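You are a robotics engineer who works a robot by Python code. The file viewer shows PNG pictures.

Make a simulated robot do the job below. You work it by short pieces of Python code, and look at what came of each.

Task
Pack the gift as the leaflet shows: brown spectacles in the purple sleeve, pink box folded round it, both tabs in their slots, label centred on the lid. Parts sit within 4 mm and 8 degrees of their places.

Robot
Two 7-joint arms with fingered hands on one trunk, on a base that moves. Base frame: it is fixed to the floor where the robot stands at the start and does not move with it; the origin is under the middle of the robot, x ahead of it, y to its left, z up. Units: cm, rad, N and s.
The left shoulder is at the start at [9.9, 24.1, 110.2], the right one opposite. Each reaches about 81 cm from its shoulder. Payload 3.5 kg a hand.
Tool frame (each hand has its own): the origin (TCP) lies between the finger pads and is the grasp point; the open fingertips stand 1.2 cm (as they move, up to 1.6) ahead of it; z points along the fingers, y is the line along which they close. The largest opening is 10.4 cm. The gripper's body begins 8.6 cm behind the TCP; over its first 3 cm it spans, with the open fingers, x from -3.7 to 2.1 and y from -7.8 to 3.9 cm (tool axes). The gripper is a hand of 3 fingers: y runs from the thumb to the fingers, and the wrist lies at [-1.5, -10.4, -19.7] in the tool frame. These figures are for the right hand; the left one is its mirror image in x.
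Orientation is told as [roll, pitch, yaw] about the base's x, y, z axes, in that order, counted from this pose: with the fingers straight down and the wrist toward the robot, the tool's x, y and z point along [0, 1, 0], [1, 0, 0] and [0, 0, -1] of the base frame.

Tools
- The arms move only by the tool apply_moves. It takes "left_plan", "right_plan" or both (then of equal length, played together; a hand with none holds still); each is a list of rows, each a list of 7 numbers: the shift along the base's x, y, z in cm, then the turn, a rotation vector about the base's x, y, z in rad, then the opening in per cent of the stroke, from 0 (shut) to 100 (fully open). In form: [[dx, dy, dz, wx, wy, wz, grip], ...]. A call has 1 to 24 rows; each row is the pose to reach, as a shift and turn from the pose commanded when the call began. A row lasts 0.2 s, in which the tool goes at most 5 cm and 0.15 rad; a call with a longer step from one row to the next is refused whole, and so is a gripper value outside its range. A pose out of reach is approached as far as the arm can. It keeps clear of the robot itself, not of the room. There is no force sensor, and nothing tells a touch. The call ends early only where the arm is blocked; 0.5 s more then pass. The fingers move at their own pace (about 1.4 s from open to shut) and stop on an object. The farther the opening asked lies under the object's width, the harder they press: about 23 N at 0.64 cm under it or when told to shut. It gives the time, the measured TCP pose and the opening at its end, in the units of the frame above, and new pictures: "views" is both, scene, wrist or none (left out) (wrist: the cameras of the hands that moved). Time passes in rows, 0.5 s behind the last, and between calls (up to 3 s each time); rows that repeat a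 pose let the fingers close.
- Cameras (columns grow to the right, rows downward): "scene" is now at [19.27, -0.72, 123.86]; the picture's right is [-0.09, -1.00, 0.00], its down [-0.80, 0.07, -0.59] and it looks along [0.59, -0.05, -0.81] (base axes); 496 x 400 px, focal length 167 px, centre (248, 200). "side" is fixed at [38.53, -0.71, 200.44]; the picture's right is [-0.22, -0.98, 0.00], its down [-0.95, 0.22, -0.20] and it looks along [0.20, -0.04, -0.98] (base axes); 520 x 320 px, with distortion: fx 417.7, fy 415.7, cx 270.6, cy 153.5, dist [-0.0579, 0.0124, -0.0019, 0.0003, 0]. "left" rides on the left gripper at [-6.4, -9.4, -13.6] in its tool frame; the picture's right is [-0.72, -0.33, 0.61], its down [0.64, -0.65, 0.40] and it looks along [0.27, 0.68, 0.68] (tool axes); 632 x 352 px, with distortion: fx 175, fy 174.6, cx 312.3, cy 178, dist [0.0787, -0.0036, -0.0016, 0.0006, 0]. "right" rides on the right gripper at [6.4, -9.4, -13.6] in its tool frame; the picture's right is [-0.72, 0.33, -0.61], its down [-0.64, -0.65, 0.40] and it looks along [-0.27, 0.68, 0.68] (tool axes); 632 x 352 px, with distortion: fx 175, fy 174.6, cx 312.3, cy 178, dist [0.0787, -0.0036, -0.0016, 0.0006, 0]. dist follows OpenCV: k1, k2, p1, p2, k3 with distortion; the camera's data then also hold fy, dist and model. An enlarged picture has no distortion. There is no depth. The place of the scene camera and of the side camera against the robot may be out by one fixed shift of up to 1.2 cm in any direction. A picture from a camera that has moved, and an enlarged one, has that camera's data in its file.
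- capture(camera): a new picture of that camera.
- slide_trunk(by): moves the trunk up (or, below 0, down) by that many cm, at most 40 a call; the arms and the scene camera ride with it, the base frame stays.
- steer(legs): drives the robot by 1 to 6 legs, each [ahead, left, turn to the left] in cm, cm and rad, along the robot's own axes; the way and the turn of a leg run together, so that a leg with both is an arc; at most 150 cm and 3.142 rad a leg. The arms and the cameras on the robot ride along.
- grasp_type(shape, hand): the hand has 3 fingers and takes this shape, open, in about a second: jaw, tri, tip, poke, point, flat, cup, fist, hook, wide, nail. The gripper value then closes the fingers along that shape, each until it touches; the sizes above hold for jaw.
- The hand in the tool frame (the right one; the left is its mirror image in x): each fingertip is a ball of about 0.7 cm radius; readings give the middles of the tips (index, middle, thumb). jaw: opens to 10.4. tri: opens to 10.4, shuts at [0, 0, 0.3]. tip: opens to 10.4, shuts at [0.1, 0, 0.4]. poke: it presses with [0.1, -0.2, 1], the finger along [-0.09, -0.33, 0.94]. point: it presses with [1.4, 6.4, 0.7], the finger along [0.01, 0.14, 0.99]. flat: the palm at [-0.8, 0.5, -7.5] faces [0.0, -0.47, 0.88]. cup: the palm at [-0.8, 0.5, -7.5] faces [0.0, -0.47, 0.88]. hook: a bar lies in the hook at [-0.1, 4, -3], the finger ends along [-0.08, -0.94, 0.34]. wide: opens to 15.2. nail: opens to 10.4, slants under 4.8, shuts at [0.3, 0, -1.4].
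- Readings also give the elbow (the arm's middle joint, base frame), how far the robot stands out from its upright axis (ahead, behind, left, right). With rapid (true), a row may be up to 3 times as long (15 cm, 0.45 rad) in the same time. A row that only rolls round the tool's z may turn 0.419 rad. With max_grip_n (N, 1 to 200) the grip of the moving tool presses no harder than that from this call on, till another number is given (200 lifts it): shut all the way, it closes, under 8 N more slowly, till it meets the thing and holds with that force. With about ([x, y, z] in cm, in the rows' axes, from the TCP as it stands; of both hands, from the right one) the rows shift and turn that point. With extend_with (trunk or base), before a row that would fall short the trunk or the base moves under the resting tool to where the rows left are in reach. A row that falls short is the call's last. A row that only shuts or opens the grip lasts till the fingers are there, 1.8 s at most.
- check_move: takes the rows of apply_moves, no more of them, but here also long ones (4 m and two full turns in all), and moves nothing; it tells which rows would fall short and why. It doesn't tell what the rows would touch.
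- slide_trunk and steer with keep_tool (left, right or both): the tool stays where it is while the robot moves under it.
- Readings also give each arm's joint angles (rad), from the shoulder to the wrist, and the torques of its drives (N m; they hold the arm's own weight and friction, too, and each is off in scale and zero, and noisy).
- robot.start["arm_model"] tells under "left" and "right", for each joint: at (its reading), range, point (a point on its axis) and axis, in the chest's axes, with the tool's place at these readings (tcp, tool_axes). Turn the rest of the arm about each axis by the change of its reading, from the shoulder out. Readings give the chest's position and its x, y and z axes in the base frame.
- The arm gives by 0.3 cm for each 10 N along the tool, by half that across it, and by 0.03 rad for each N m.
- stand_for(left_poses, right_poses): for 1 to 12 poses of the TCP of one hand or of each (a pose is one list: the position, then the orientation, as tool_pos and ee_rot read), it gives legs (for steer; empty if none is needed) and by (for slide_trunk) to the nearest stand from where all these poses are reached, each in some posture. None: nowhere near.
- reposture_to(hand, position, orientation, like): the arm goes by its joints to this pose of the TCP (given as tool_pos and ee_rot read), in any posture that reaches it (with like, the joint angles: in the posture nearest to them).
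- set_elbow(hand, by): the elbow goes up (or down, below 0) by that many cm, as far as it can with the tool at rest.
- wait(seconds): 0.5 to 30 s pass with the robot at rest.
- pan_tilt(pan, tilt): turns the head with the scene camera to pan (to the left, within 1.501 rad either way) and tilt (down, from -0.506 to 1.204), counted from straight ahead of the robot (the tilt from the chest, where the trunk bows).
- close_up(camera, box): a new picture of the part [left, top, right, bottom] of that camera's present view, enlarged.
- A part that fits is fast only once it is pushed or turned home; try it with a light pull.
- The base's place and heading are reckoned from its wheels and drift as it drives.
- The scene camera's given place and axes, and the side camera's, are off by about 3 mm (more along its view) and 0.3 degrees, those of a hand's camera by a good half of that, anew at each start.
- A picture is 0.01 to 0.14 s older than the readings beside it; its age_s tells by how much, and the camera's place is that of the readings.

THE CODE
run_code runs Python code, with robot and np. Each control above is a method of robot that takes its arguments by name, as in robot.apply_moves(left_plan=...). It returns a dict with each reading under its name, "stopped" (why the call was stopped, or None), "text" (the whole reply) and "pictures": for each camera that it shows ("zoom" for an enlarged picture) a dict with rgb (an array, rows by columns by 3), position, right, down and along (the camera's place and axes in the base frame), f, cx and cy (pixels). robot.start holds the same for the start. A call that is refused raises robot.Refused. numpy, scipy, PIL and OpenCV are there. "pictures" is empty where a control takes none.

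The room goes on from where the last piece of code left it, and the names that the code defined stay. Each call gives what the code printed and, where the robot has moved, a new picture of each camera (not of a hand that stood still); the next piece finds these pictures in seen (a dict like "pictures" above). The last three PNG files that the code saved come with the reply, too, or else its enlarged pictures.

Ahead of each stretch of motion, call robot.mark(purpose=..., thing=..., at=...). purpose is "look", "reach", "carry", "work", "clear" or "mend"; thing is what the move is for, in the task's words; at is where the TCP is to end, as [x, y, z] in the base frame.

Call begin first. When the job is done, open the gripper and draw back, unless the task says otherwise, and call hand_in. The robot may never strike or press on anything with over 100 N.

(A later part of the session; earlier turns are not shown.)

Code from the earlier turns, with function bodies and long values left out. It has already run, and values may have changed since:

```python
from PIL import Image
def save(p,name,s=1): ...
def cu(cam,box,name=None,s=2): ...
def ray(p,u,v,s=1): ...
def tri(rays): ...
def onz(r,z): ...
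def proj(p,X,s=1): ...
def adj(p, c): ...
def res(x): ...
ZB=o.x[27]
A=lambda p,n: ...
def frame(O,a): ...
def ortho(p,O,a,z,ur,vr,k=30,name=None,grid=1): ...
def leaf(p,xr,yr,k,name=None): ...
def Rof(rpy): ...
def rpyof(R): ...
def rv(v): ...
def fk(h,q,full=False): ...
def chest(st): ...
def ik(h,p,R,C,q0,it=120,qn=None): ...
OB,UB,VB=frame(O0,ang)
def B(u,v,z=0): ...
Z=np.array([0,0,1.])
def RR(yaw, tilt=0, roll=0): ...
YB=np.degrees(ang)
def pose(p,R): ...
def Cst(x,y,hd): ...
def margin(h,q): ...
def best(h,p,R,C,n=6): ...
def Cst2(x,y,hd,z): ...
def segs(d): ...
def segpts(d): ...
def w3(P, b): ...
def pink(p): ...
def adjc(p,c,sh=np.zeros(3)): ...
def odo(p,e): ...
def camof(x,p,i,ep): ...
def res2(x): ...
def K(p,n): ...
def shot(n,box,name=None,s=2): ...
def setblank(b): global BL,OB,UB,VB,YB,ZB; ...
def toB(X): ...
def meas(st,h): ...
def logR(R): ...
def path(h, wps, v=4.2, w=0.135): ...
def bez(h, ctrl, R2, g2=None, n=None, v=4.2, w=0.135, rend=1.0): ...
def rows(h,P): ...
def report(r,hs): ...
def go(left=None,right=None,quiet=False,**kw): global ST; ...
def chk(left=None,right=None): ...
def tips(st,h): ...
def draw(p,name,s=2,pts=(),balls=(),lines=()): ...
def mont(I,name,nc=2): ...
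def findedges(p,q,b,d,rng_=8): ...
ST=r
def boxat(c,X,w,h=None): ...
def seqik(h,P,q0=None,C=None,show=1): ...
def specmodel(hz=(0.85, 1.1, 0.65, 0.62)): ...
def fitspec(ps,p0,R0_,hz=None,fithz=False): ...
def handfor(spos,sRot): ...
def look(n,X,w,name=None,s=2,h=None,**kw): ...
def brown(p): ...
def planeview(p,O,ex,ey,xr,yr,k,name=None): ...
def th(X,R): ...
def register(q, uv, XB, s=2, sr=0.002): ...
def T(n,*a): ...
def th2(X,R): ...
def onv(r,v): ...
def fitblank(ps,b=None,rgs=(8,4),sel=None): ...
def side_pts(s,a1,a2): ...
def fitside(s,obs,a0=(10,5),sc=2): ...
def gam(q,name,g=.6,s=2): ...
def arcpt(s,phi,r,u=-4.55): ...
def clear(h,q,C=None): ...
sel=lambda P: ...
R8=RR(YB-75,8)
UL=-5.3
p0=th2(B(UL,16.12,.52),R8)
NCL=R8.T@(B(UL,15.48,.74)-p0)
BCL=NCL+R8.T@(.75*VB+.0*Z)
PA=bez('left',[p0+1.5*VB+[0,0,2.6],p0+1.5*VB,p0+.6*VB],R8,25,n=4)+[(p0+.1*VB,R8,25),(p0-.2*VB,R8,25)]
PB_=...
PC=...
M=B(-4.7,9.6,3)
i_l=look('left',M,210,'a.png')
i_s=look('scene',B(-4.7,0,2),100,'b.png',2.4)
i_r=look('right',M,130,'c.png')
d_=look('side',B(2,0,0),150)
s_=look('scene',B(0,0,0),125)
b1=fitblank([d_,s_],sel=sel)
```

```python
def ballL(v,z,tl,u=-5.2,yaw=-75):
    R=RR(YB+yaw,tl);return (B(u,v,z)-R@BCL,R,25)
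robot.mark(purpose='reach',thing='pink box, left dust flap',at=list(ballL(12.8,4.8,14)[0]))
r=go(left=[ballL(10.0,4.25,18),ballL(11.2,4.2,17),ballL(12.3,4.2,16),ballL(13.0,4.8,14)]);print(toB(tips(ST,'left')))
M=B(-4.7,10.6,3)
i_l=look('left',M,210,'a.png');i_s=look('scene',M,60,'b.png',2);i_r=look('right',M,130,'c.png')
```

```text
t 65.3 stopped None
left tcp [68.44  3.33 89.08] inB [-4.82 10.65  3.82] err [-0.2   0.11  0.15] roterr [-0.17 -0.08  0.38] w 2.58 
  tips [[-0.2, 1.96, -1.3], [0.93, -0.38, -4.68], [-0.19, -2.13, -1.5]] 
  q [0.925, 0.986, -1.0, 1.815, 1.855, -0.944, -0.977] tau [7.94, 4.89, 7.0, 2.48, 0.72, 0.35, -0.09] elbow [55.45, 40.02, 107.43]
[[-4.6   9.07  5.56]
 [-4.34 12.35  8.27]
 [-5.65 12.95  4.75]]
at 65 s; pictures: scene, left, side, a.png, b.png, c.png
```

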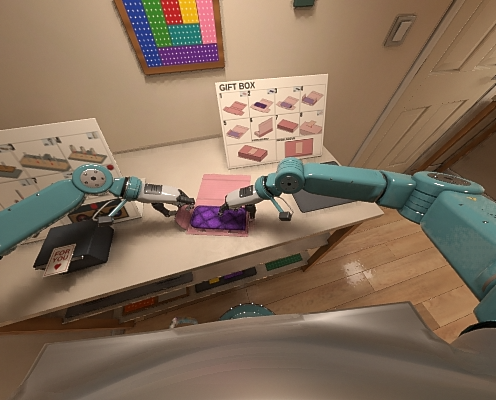

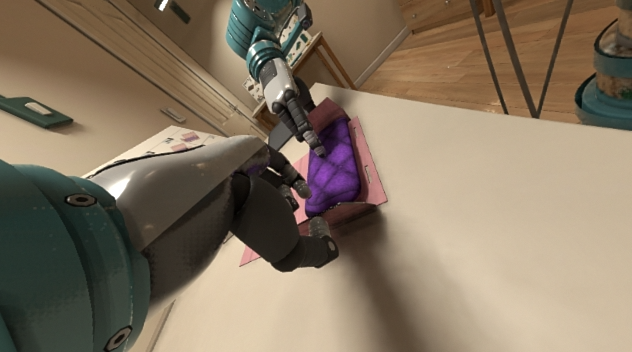

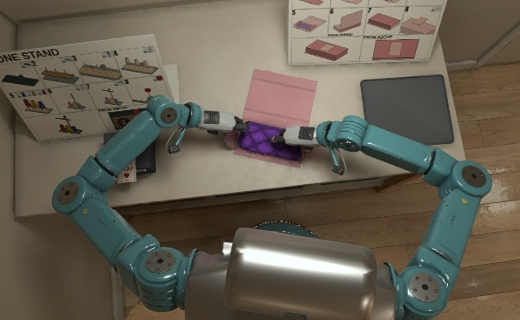

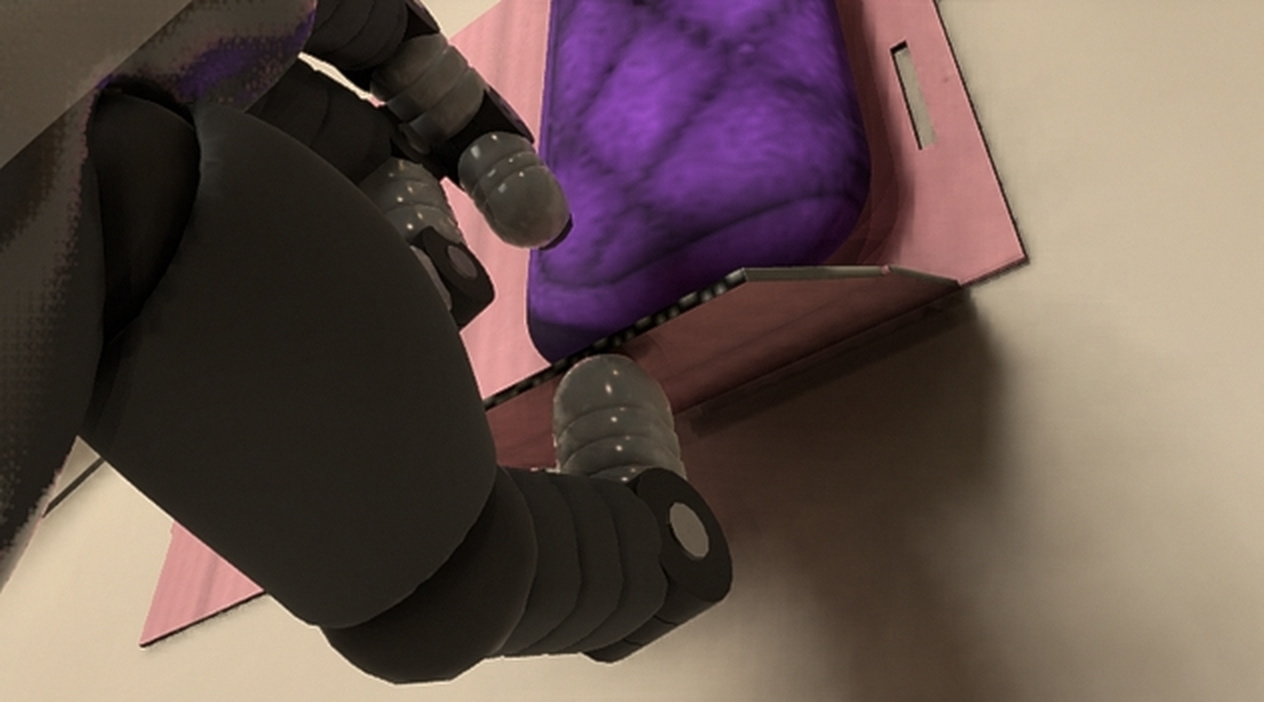

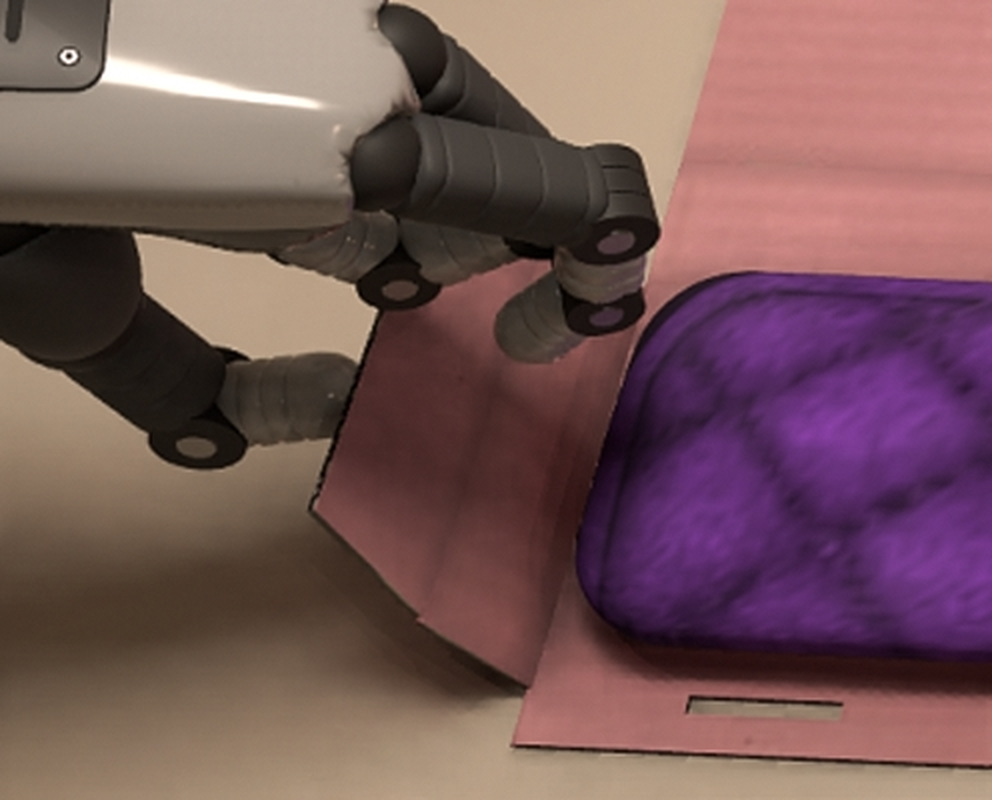

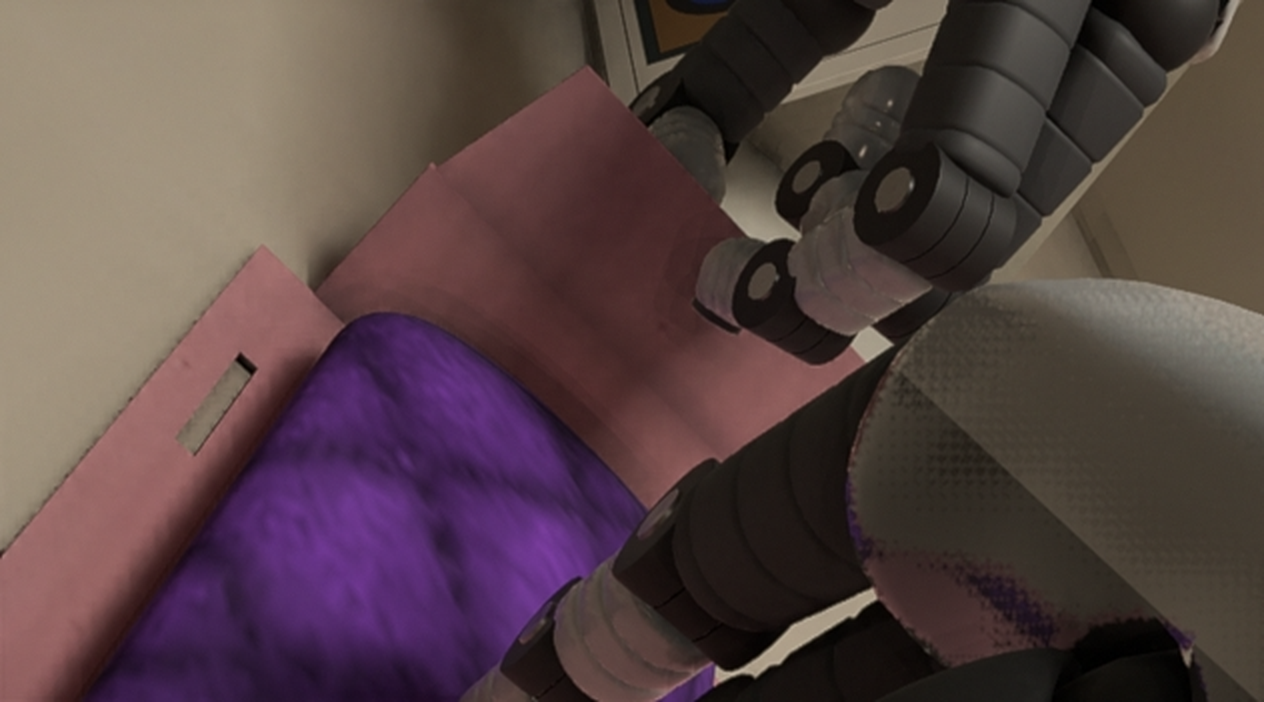

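```python
x=fitside(1,[(i_l,{'en':(742,268),'wn':(887,267),'bn':(1025,258)}),(i_s,{'en':(317,513),'wn':(421,618),'bn':(512,743)}),(i_r,{'en':(588,66),'wn':(433,163),'bn':(263,245)})],a0=(60,5))
for n,a,b in [('IP',(688,530),(650,100))]: T(n,(i_l,*a),(i_r,*b),(i_s,196,446))
T('ball',(i_l,607,400),(i_r,690,160),(i_s,325,397));
```

```text
angles [65.95 -1.11] shift [0.02 0.05] cost 3.8 edge [-8.53 12.09  5.39]
IP [-7.02 15.    4.83] [0.04 0.03 0.02]
ball [-6.02 12.9   5.14] [0.1  0.09 0.12]
at 65 s; pictures: none, as the robot has not moved
```

```python
robot.mark(purpose='look',thing='pink box, left side wall',at=list(ballL(14.3,4.3,12)[0]))
r=go(left=[ballL(13.7,4.5,13),ballL(14.3,4.3,12)]);print(toB(tips(ST,'left')))
i_l=look('left',M,210,'a.png');i_s=look('scene',M,60,'b.png',2);i_r=look('right',M,130,'c.png')
```

```text
t 66.1 stopped None
left tcp [68.98  4.39 88.47] inB [-4.78 11.84  3.21] err [-0.21 -0.05  0.12] roterr [-0.28 -0.07 -0.19] w 2.58 
  tips [[-0.2, 1.96, -1.3], [0.93, -0.38, -4.68], [-0.19, -2.13, -1.5]] 
  q [0.93, 0.991, -1.002, 1.789, 1.85, -0.976, -1.0] tau [7.31, 5.35, 7.18, 2.3, 0.73, 0.23, -0.1] elbow [55.46, 39.81, 107.4]
[[-4.56 10.2   4.9 ]
 [-4.24 13.4   7.7 ]
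 [-5.58 14.11  4.22]]
at 66 s; pictures: scene, left, side, a.png, b.png, c.png
```

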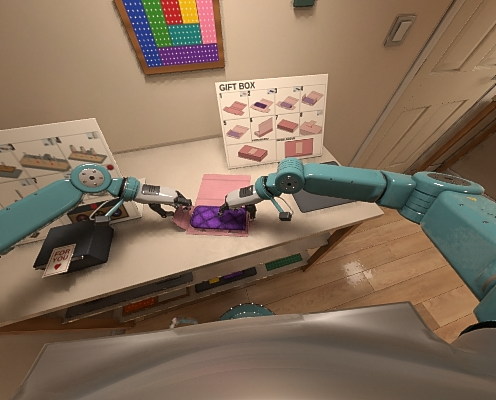

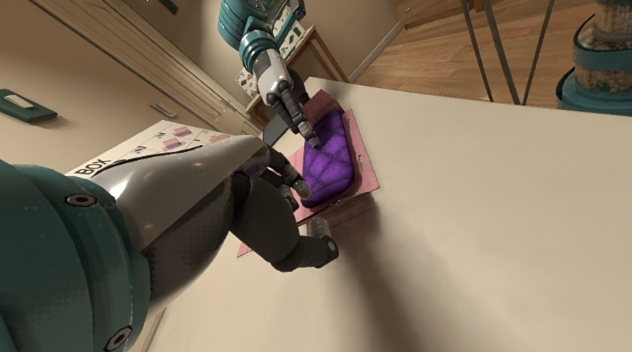

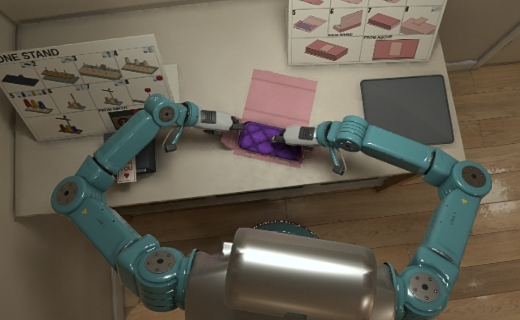

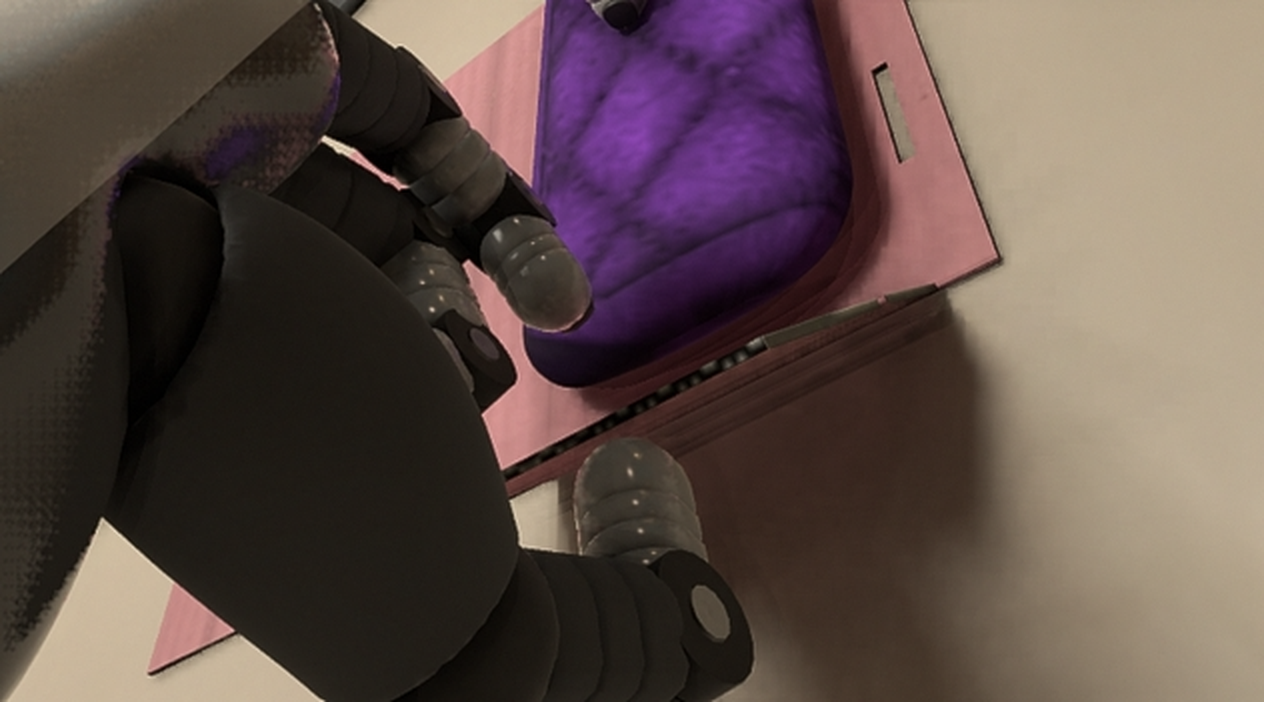

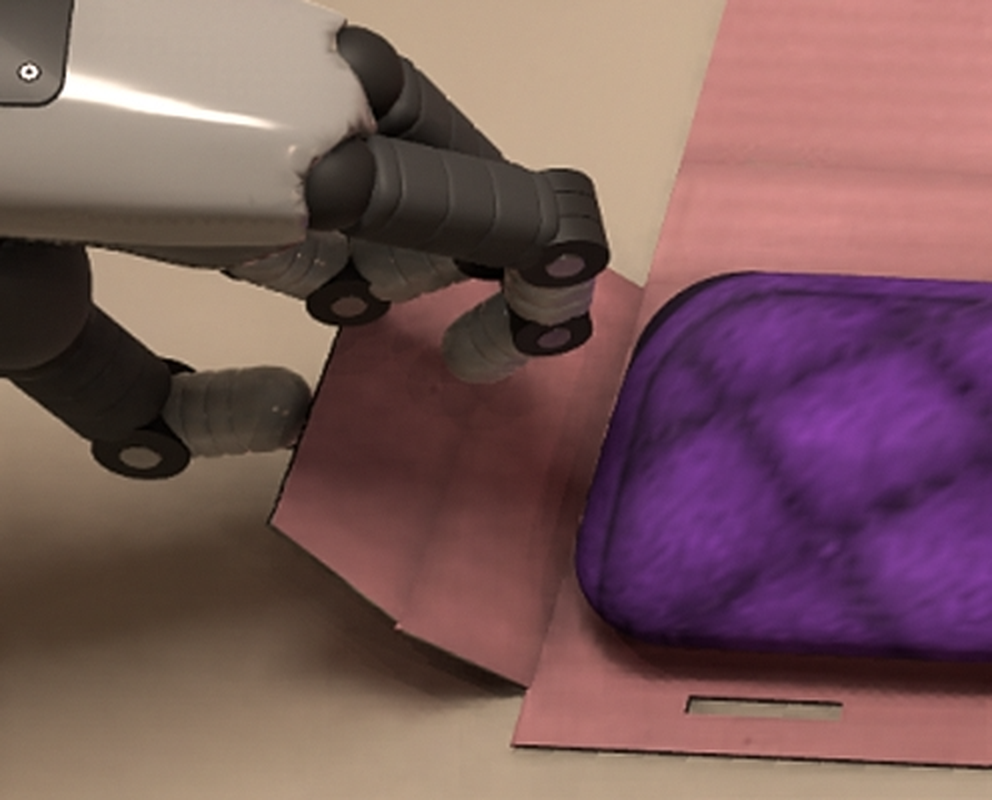

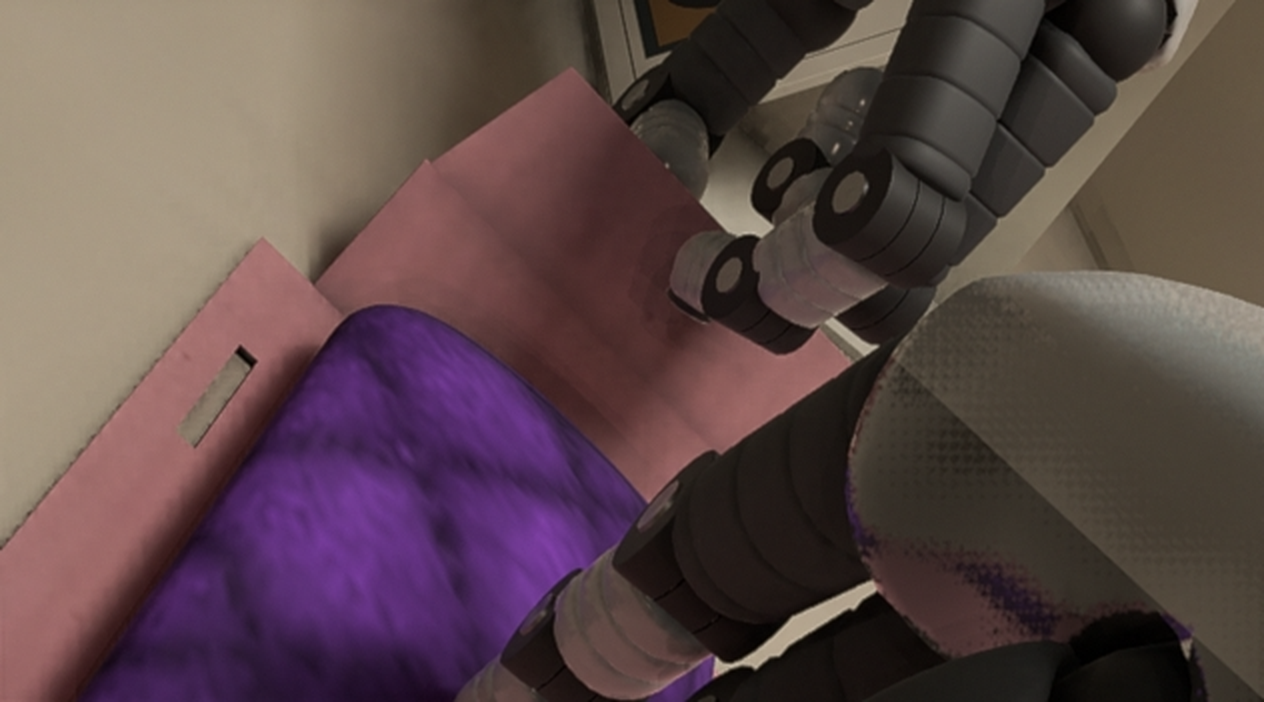

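```python
x=fitside(1,[(i_l,{'en':(762,337),'wn':(882,297),'bn':(998,258)}),(i_s,{'en':(273,523),'wn':(397,625),'bn':(512,743)}),(i_r,{'en':(571,67),'wn':(428,160),'bn':(263,238)})],a0=(60,5))
T('ball',(i_l,632,485),(i_r,670,150),(i_s,272,410));
```

```text
angles [54.36 -0.9 ] shift [0.04 0.08] cost 6.7 edge [-8.53 13.11  4.79]
ball [-6.06 14.21  4.61] [0.21 0.21 0.22]
at 66 s; pictures: none, as the robot has not moved
```

```python
def ballL(v,z,tl,g=25,u=-5.0,yaw=-75):
    R=RR(YB+yaw,tl);return (B(u,v,z)-R@(BCL+[0,(25-g)*.052,0]),R,g)
PL=[ballL(14.0,4.9,12,25),ballL(12.9,5.65,11,20),ballL(11.6,6.15,10,15),ballL(10.2,6.3,8,12),ballL(9.0,6.05,5,12),ballL(8.2,5.45,2,12),ballL(7.9,4.7,-2,12),ballL(7.9,4.0,-6,12),ballL(7.95,3.5,-8,12)]
chk(left=PL)
robot.mark(purpose='work',thing='pink box, left dust flap',at=list(PL[-1][0]))
r=go(left=PL[:6]);print(toB(tips(ST,'left')))
M=B(-4.7,8.6,3)
i_l=look('left',M,210,'a.png');i_s=look('scene',M,60,'b.png',2);i_r=look('right',M,130,'c.png')
```

```text
9 rows; every row is in reach
left fingertips at the last pose, as now bent (base frame): [[66.2, -2.2, 88.0], [67.6, -0.5, 91.6], [66.9, 1.8, 88.7]]
t 67.8 stopped None
left tcp [66.82 -0.14 89.13] inB [-4.83  6.82  3.87] err [-0.15  0.13  0.05] roterr [ 0.1  -0.08 -0.04] w 1.16 
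  tips [[-0.27, 1.4, -1.27], [0.92, -0.42, -4.74], [-0.27, -1.42, -1.53]] 
  q [1.101, 0.855, -1.147, 1.897, 1.548, -1.054, -0.592] tau [7.94, 2.63, 7.29, 2.18, 0.46, 0.41, -0.06] elbow [58.59, 36.06, 107.75]
[[-4.75  5.44  5.19]
 [-4.1   7.62  8.59]
 [-5.48  8.17  5.35]]
at 68 s; pictures: scene, left, side, a.png, b.png, c.png
```

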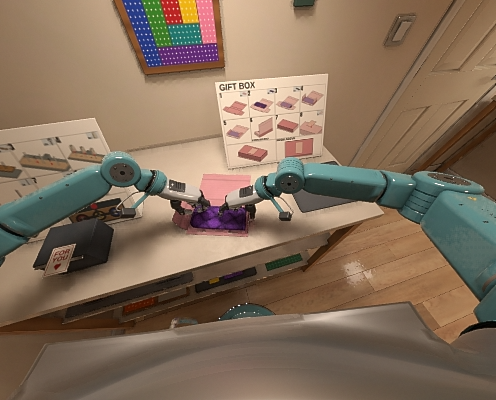

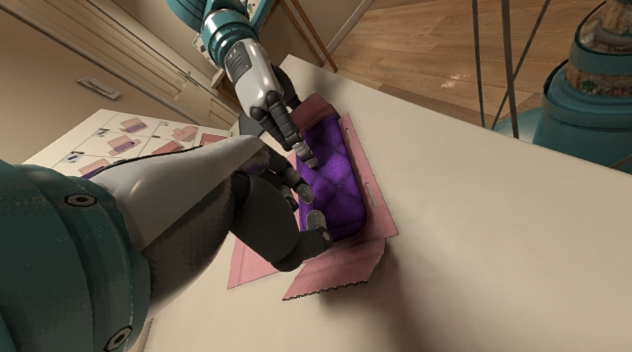

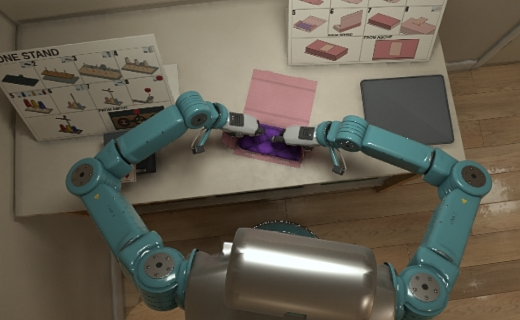

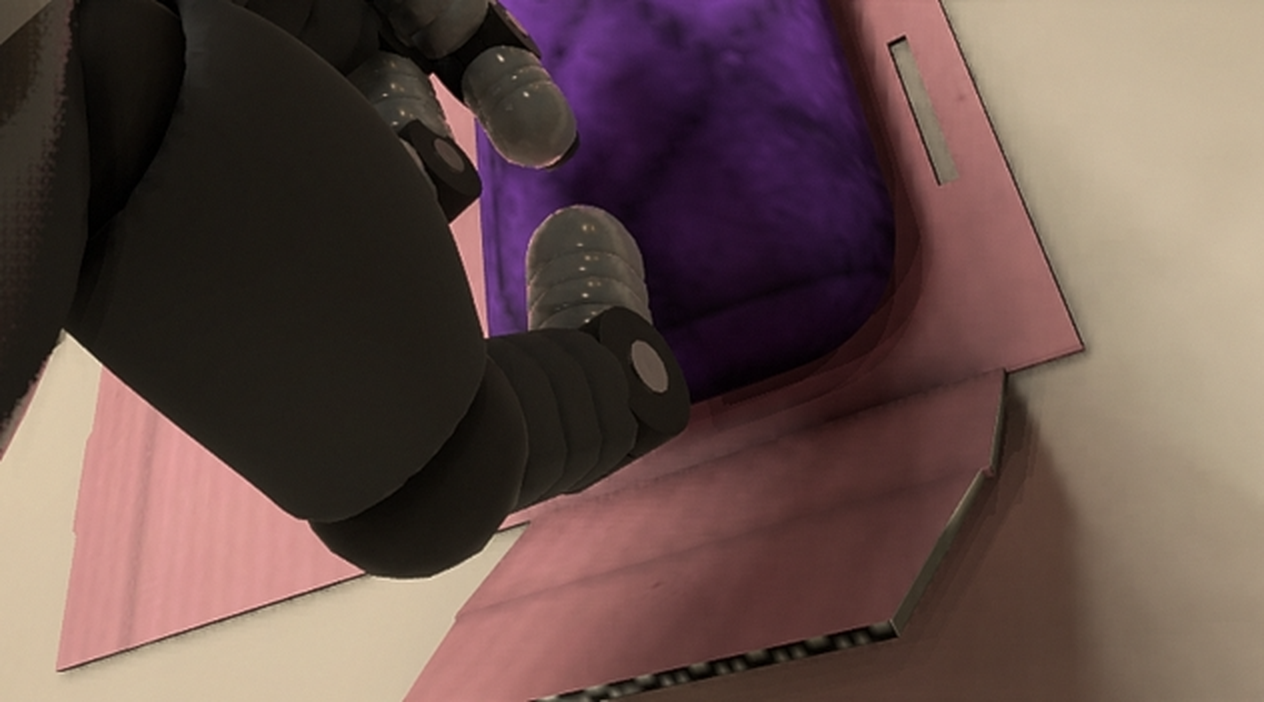

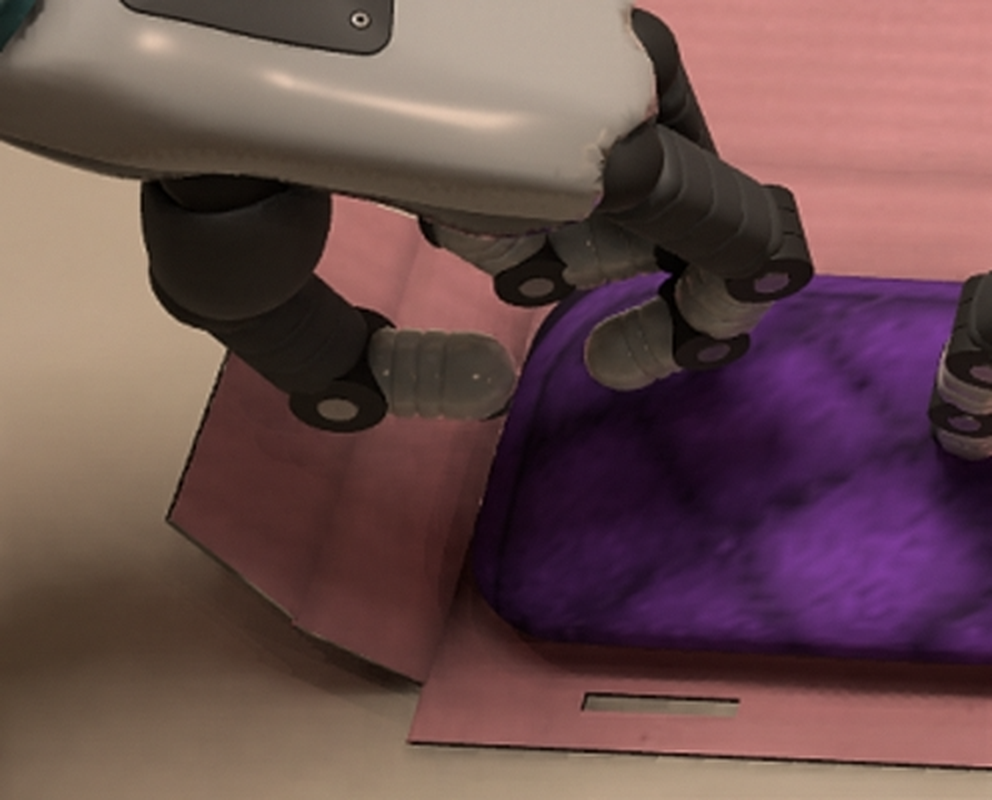

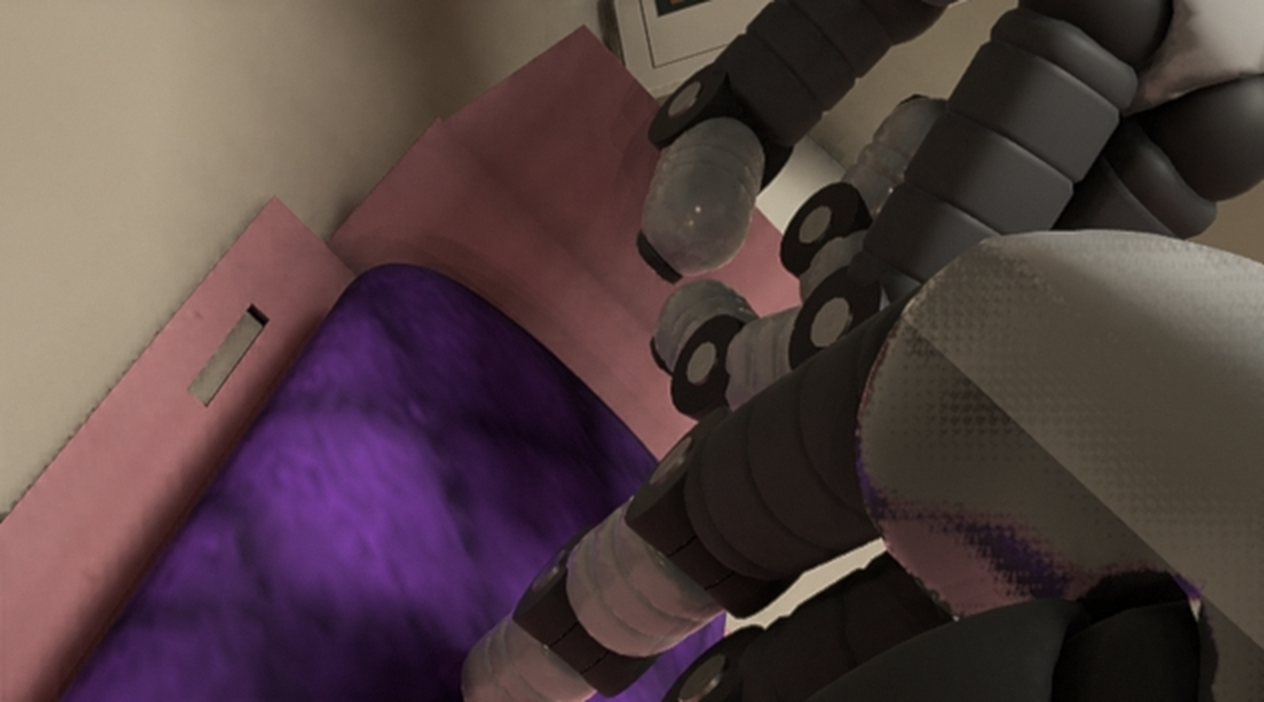

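```python
x=fitside(1,[(i_l,{'en':(890,621),'wn':(988,470),'bn':(1082,346),'hn':(1003,370)}),(i_s,{'en':(170,518),'wn':(295,625),'bn':(408,741)}),(i_r,{'en':(584,26),'wn':(440,118),'bn':(275,197)})],a0=(60,5))
T('ball',(i_l,583,250),(i_r,697,212),(i_s,475,373));T('nail',(i_r,660,255),(i_s,505,408))
from scipy.optimize import minimize
def simflap(pathv,mu,th0=(54,0),ref0=(54,0),L=(2.93,3.0),rad=.95,keep=.5,n=6,rot=None,verbose=True):
    # x outward from the hinge, y up; ball centres in pathv; stick-slip contact on the outer panel
    q=np.radians(np.array(th0,float));ref=np.radians(np.array(ref0,float));pts=np.array(pathv,float);out=[];anchor=None
    def geo(q,c):
        w=L[0]*np.array([np.cos(q[0]),np.sin(q[0])]);a=q.sum();t=np.array([np.cos(a),np.sin(a)]);nn=np.array([t[1],-t[0]]);d=c-w;s=d@t
        if s<=L[1]: return s,d@nn-rad,a,s+rad*a
        e=d-L[1]*t;be=np.arctan2(e@t,e@nn);return s,np.linalg.norm(e)-rad,a,L[1]+rad*(a+be)
    for i in range(len(pts)-1):
        for t in np.arange(1,n+1)/n:
            c=pts[i]+(pts[i+1]-pts[i])*t;Kc=60.
            for it in range(4):
                N0=max(0,-geo(q,c)[1])*Kc if it else getattr(simflap,'N',0.)
                def E(q2):
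                    s,g,a,m=geo(q2,c);e=.5*((q2-ref)**2).sum()+.5*Kc*min(g,0)**2
                    if anchor is not None: e+=mu*N0*np.sqrt((m-anchor)**2+1e-4)
                    return e
                q=minimize(E,q,method='Nelder-Mead',options=dict(xatol=1e-4,fatol=1e-8,initial_simplex=[q,q+[.01,0],q+[0,.01]])).x
            s,g,a,m=geo(q,c);simflap.N=max(0,-g)*Kc;anchor=m if g<0 else None;ref=np.maximum(ref,keep*q)
        out.append((*np.degrees(q),s))
        if verbose: print('  ball',c+[9.62,0],'wall %.0f dust %.0f s %.2f N %.2f'%(*np.degrees(q),s,simflap.N))
    return out
PV=np.array([(14.1,3.9),(12.8,4.6),(11.5,5.1),(10.3,5.25),(9.3,5.05),(8.6,4.6),(8.2,4.1),(8.1,3.6)])-[9.62,0]
for mu in (.3,1.5): simflap.N=0;print(mu);simflap(PV,mu)
```

```text
angles [53.34  2.56] shift [-0.02 -0.03] cost 3.6 edge [-8.53 13.05  4.83]
ball [-5.78  7.97  5.59] [0.04 0.11 0.08]
nail [-5.85  7.65  4.72] [0.04 0.04]
0.3
  ball [12.8  4.6] wall 62 dust 6 s 2.53 N 0.03
  ball [11.5  5.1] wall 73 dust 15 s 2.33 N 0.06
  ball [10.3   5.25] wall 83 dust 23 s 2.17 N 0.10
  ball [9.3  5.05] wall 92 dust 30 s 1.91 N 0.14
  ball [8.6 4.6] wall 99 dust 41 s 1.53 N 0.24
  ball [8.2 4.1] wall 108 dust 45 s 1.05 N 0.38
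  ball [8.1 3.6] wall 120 dust 35 s 0.49 N 0.45
1.5
  ball [12.8  4.6] wall 62 dust 6 s 2.54 N 0.03
  ball [11.5  5.1] wall 74 dust 14 s 2.33 N 0.06
  ball [10.3   5.25] wall 84 dust 20 s 2.17 N 0.08
  ball [9.3  5.05] wall 93 dust 28 s 1.91 N 0.13
  ball [8.6 4.6] wall 98 dust 44 s 1.54 N 0.26
  ball [8.2 4.1] wall 101 dust 63 s 1.16 N 0.49
  ball [8.1 3.6] wall 103 dust 91 s 0.66 N 1.27
at 68 s; pictures: none, as the robot has not moved
```

```python
d_=look('side',B(0,0,0),130,'a.png')
s_=look('scene',B(-2,0,0),100,'b.png')
```

```text
at 68 s; pictures: a.png, b.png
```

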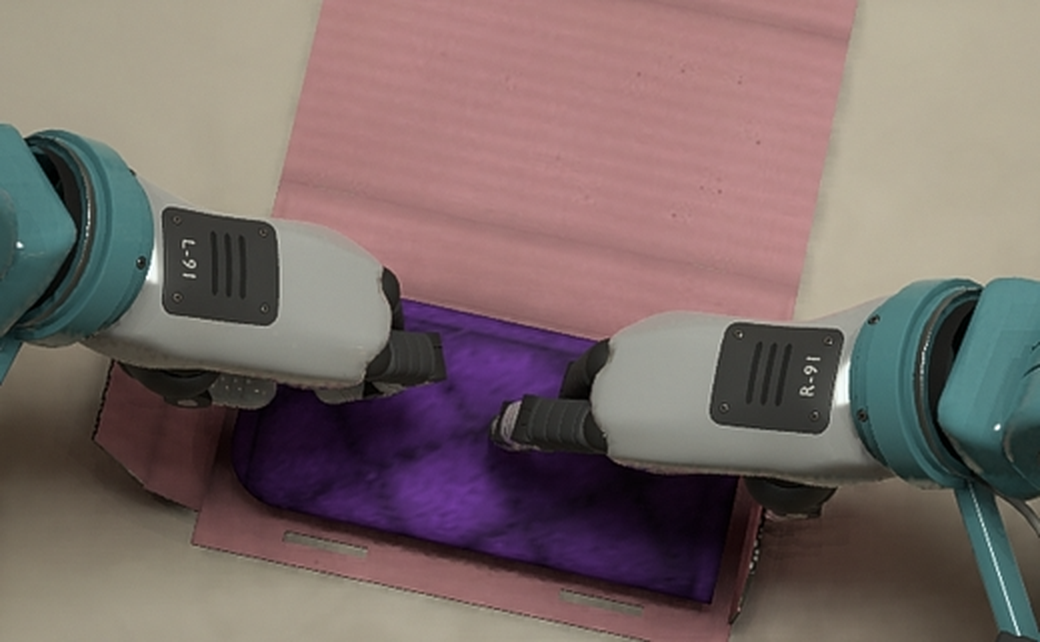

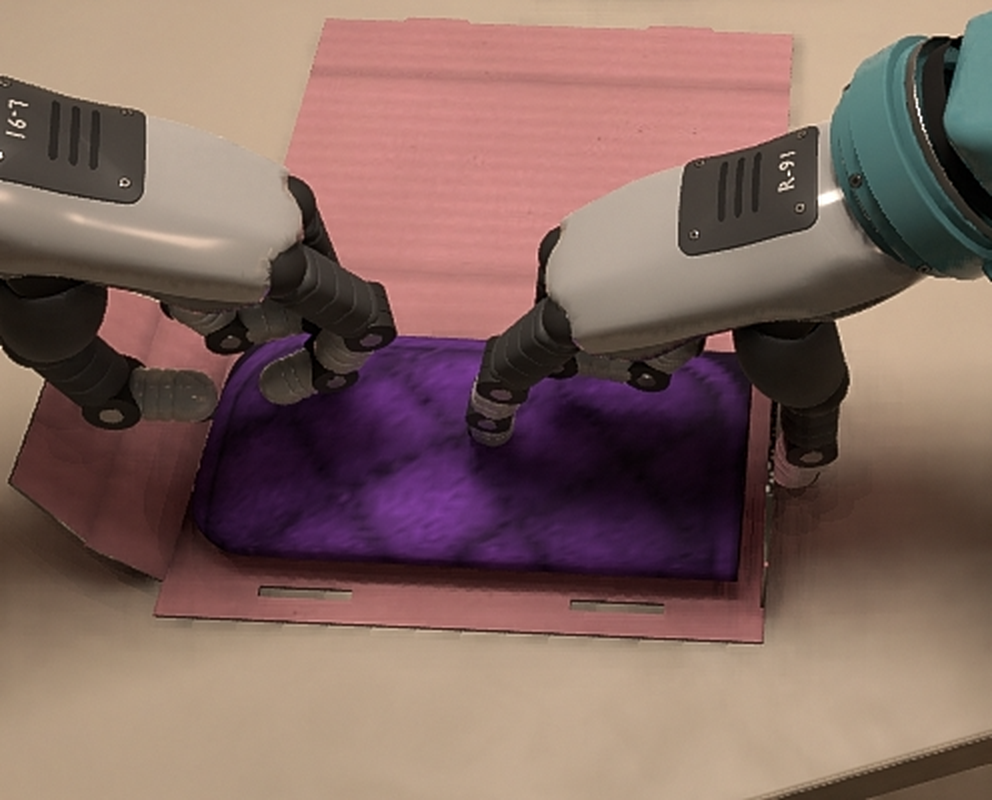

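```python
c=K(robot.capture(camera='scene')['pictures']['scene'],'scene')
Image.fromarray(c['rgb']).resize((992,800),Image.LANCZOS).save('a.png')
print(proj(c,np.array([[85.6,-16.5,85.2],[77.8,-58,85.2]])))
q=shot('scene',[225,35,375,135],'b.png',2)
l=K(robot.capture(camera='left')['pictures']['left'],'left');r_=K(robot.capture(camera='right')['pictures']['right'],'right')
mont([Image.fromarray(l['rgb']).resize((1264,704)),Image.fromarray(r_['rgb']).resize((1264,704))],'c.png',1)
print(ST['text'])
```

```text
[[228.36 169.49]
 [322.36 156.24]]
t: 67.8
left_tool_pos: [66.82, -0.14, 89.13]
left_ee_rot: [0.001, -0.033, -1.744]
left_gripper_width: 1.16
left_shape: nail
left_fingertips: [[-0.27, 1.4, -1.27], [0.92, -0.42, -4.74], [-0.27, -1.42, -1.53]]
left_joint angles: [1.101, 0.855, -1.147, 1.897, 1.548, -1.054, -0.592]
left_joint torques: [7.94, 2.63, 7.29, 2.18, 0.46, 0.41, -0.06]
left_elbow: [58.59, 36.06, 107.75]
right_tool_pos: [61.78, -11.53, 87.75]
right_ee_rot: [-0.005, -0.182, 1.131]
right_gripper_width: 8.27
right_shape: nail
right_fingertips: [[0.03, 4.97, 0.4], [-0.92, -0.31, -4.66], [-0.03, -4.97, 0.25]]
right_joint angles: [1.232, 0.604, -1.456, 1.874, 1.339, -0.724, -0.258]
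right_joint torques: [7.96, 0.26, 2.84, 1.2, 0.06, -0.04, -0.04]
right_elbow: [39.33, -46.0, 107.6]
left joints allow a turn about the tool's z of: [2.793, -1.92]
trunk travel left (down, up): [-28.9, 46.5]
robot x, y, heading: [21.31, 0.07, -0.292]
stands out: [49.4, 24.0, 52.4, 45.1]
chest position: [25.83, -1.37, 119.51]
chest axes: [[0.9488, -0.2849, -0.1365], [0.2877, 0.9577, 0.0002], [0.1306, -0.0395, 0.9906]]
head pan, tilt: [-0.091, 0.941]
at 68 s; pictures: a.png, b.png, c.png
```

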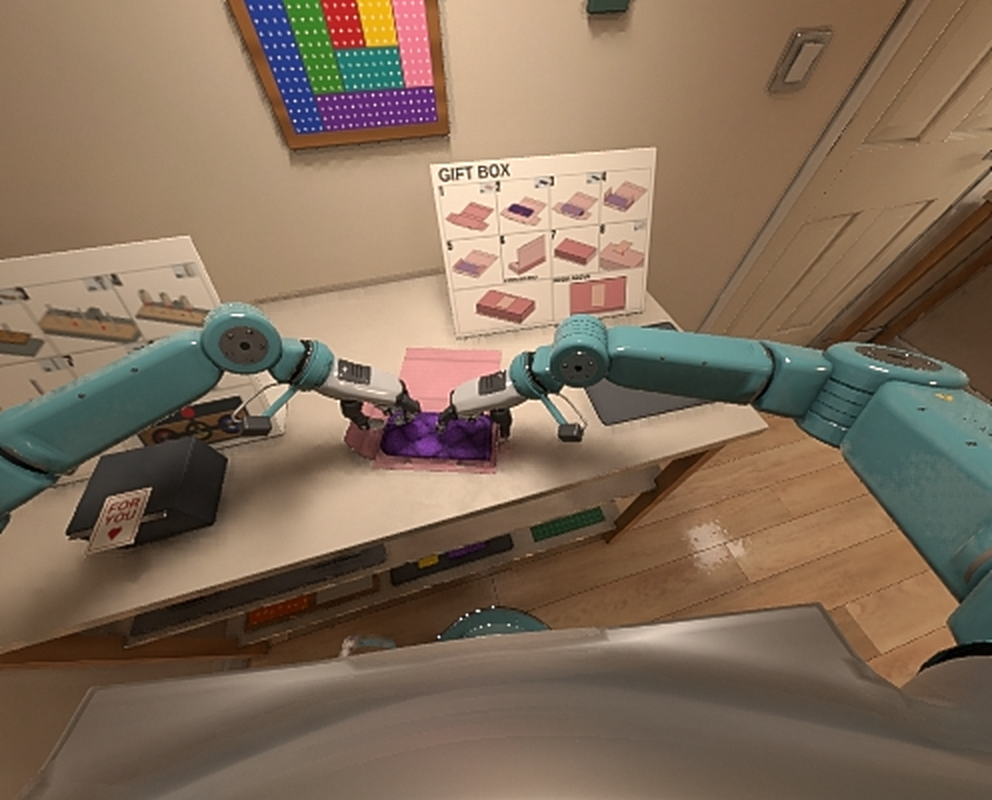

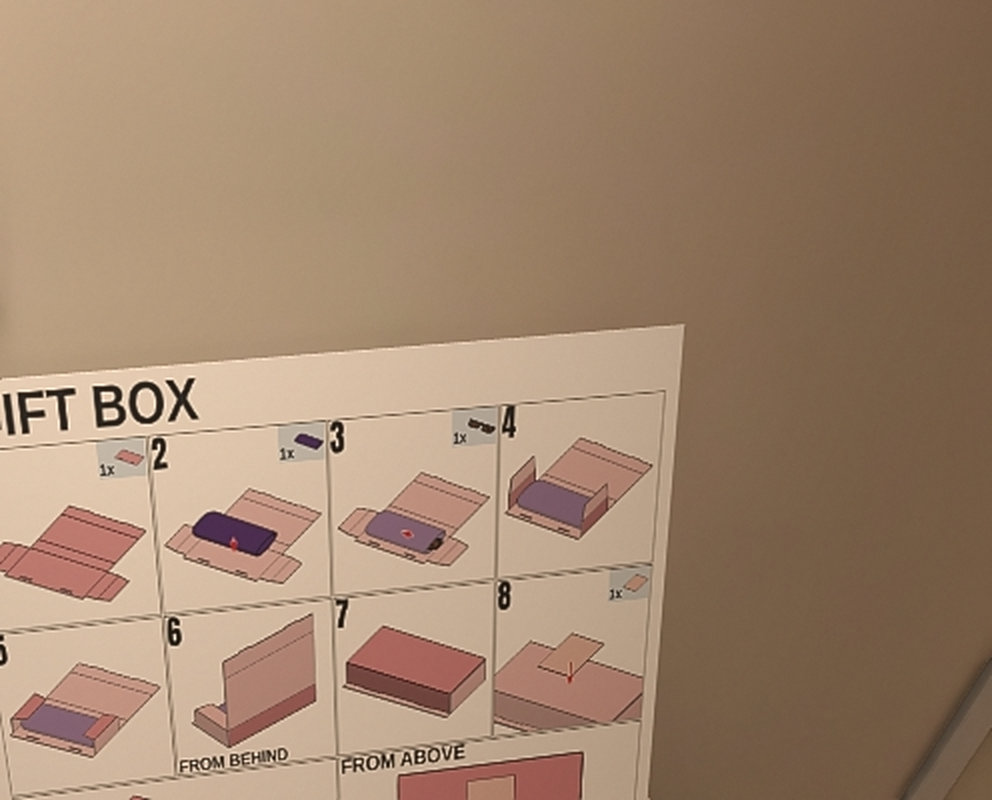

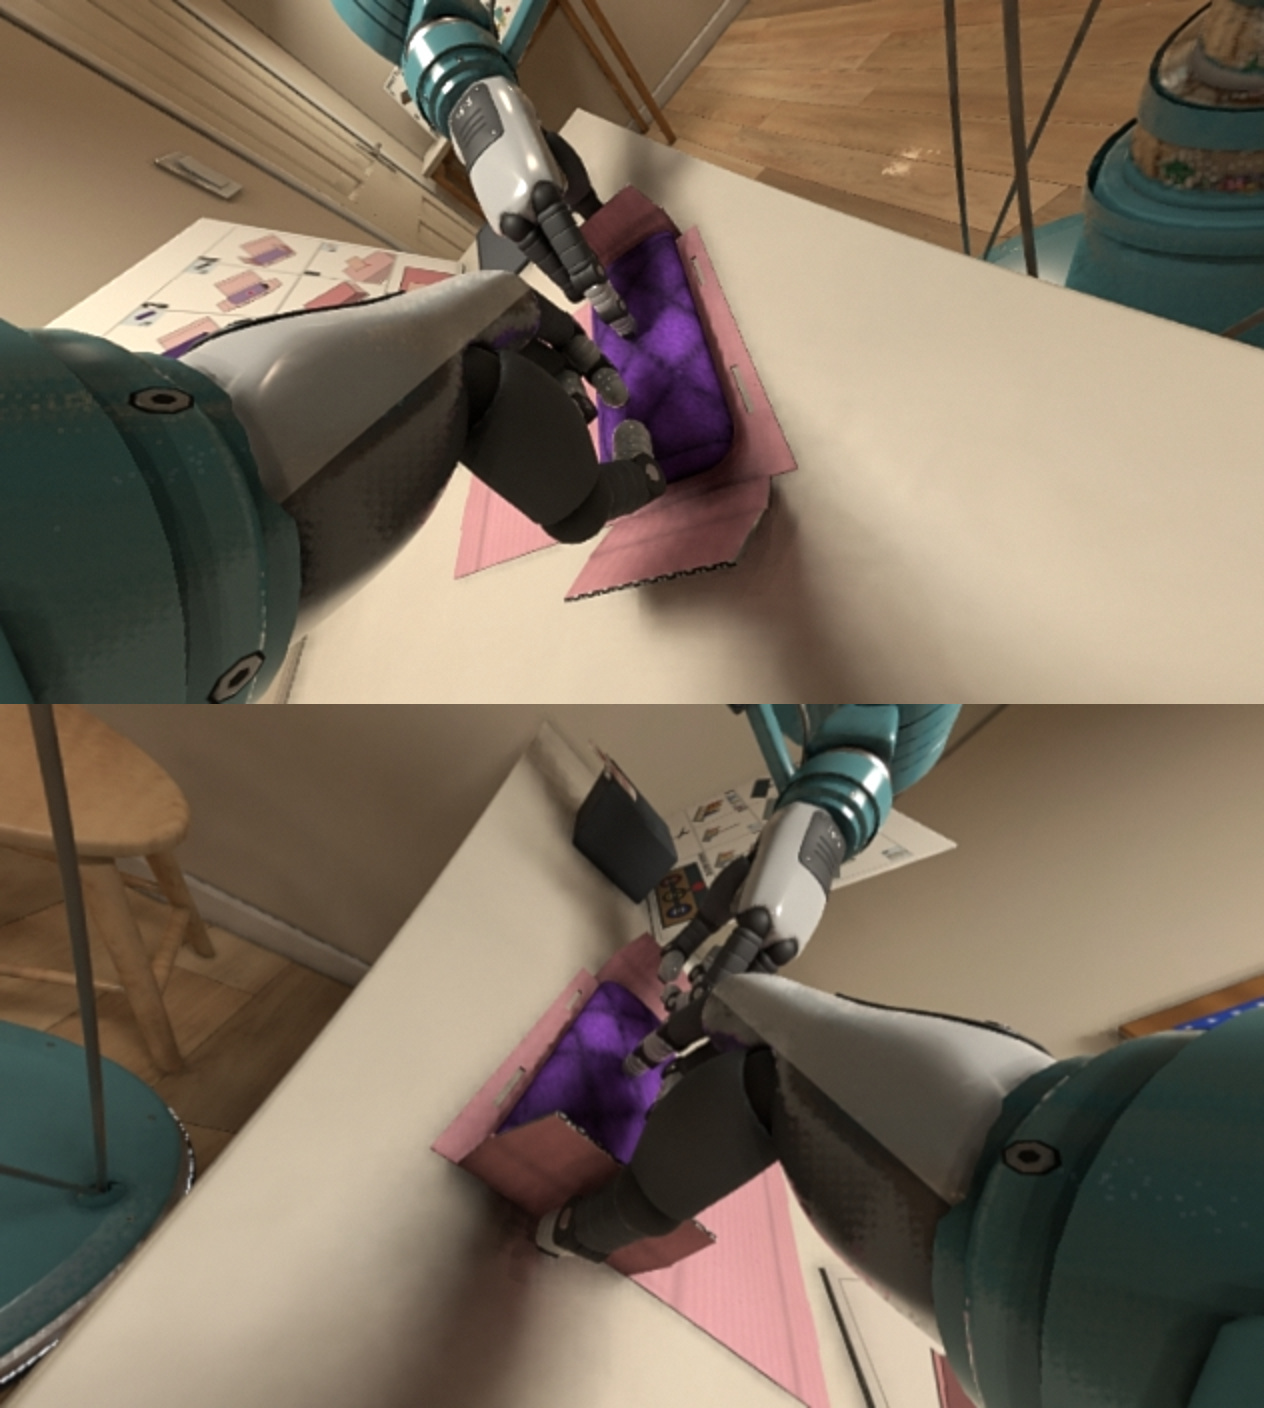

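```python
print('tipsL',[toB(x).round(2) for x in tips(ST,'left')]);print('tipsR',[toB(x).round(2) for x in tips(ST,'right')])
THL=np.array([-.27,-1.42,-1.5]);THR=np.array([0,-5.05,.27])
def at(X,R,off): return X-R@np.array(off,float)
R1=RR(YB-90,2,25);p1=at(B(-6.5,8.0,2.85),R1,THL)
PL=path('left',[(p1+Z*1.2,R1,12),(p1,R1,12,2)])
chk(left=PL)
TW=np.array([0,-8.35,-1.3])
for tl,v,z in((30,14.5,4),(20,10,5.2),(0,8.35,3.7)):
    R=RR(YB-90,tl,38);chk(left=[(at(B(-7.3,v,z+6),R,TW),R,12)])
```

```text
tipsL [array([-4.75,  5.44,  5.19]), array([-4.1 ,  7.62,  8.59]), array([-5.48,  8.17,  5.35])]
tipsR [array([-4.62, -0.67,  3.  ]), array([-3.72, -6.78,  7.02]), array([ -4.61, -10.47,   1.35])]
6 rows; every row is in reach
left fingertips at the last pose, as now bent (base frame): [[64.5, -0.9, 88.0], [65.0, 1.0, 91.7], [65.7, 1.7, 88.2]]
1 rows; every row is in reach
left fingertips at the last pose, as now bent (base frame): [[61.2, 1.6, 99.0], [62.2, 4.8, 101.4], [63.0, 3.6, 98.0]]
1 rows; every row is in reach
left fingertips at the last pose, as now bent (base frame): [[59.8, -3.5, 98.9], [60.4, -0.6, 101.8], [61.5, -1.3, 98.4]]
1 rows; every row is in reach
left fingertips at the last pose, as now bent (base frame): [[60.8, -6.4, 94.8], [60.4, -4.2, 98.3], [61.9, -3.8, 95.0]]
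at 68 s; pictures: scene, side
```

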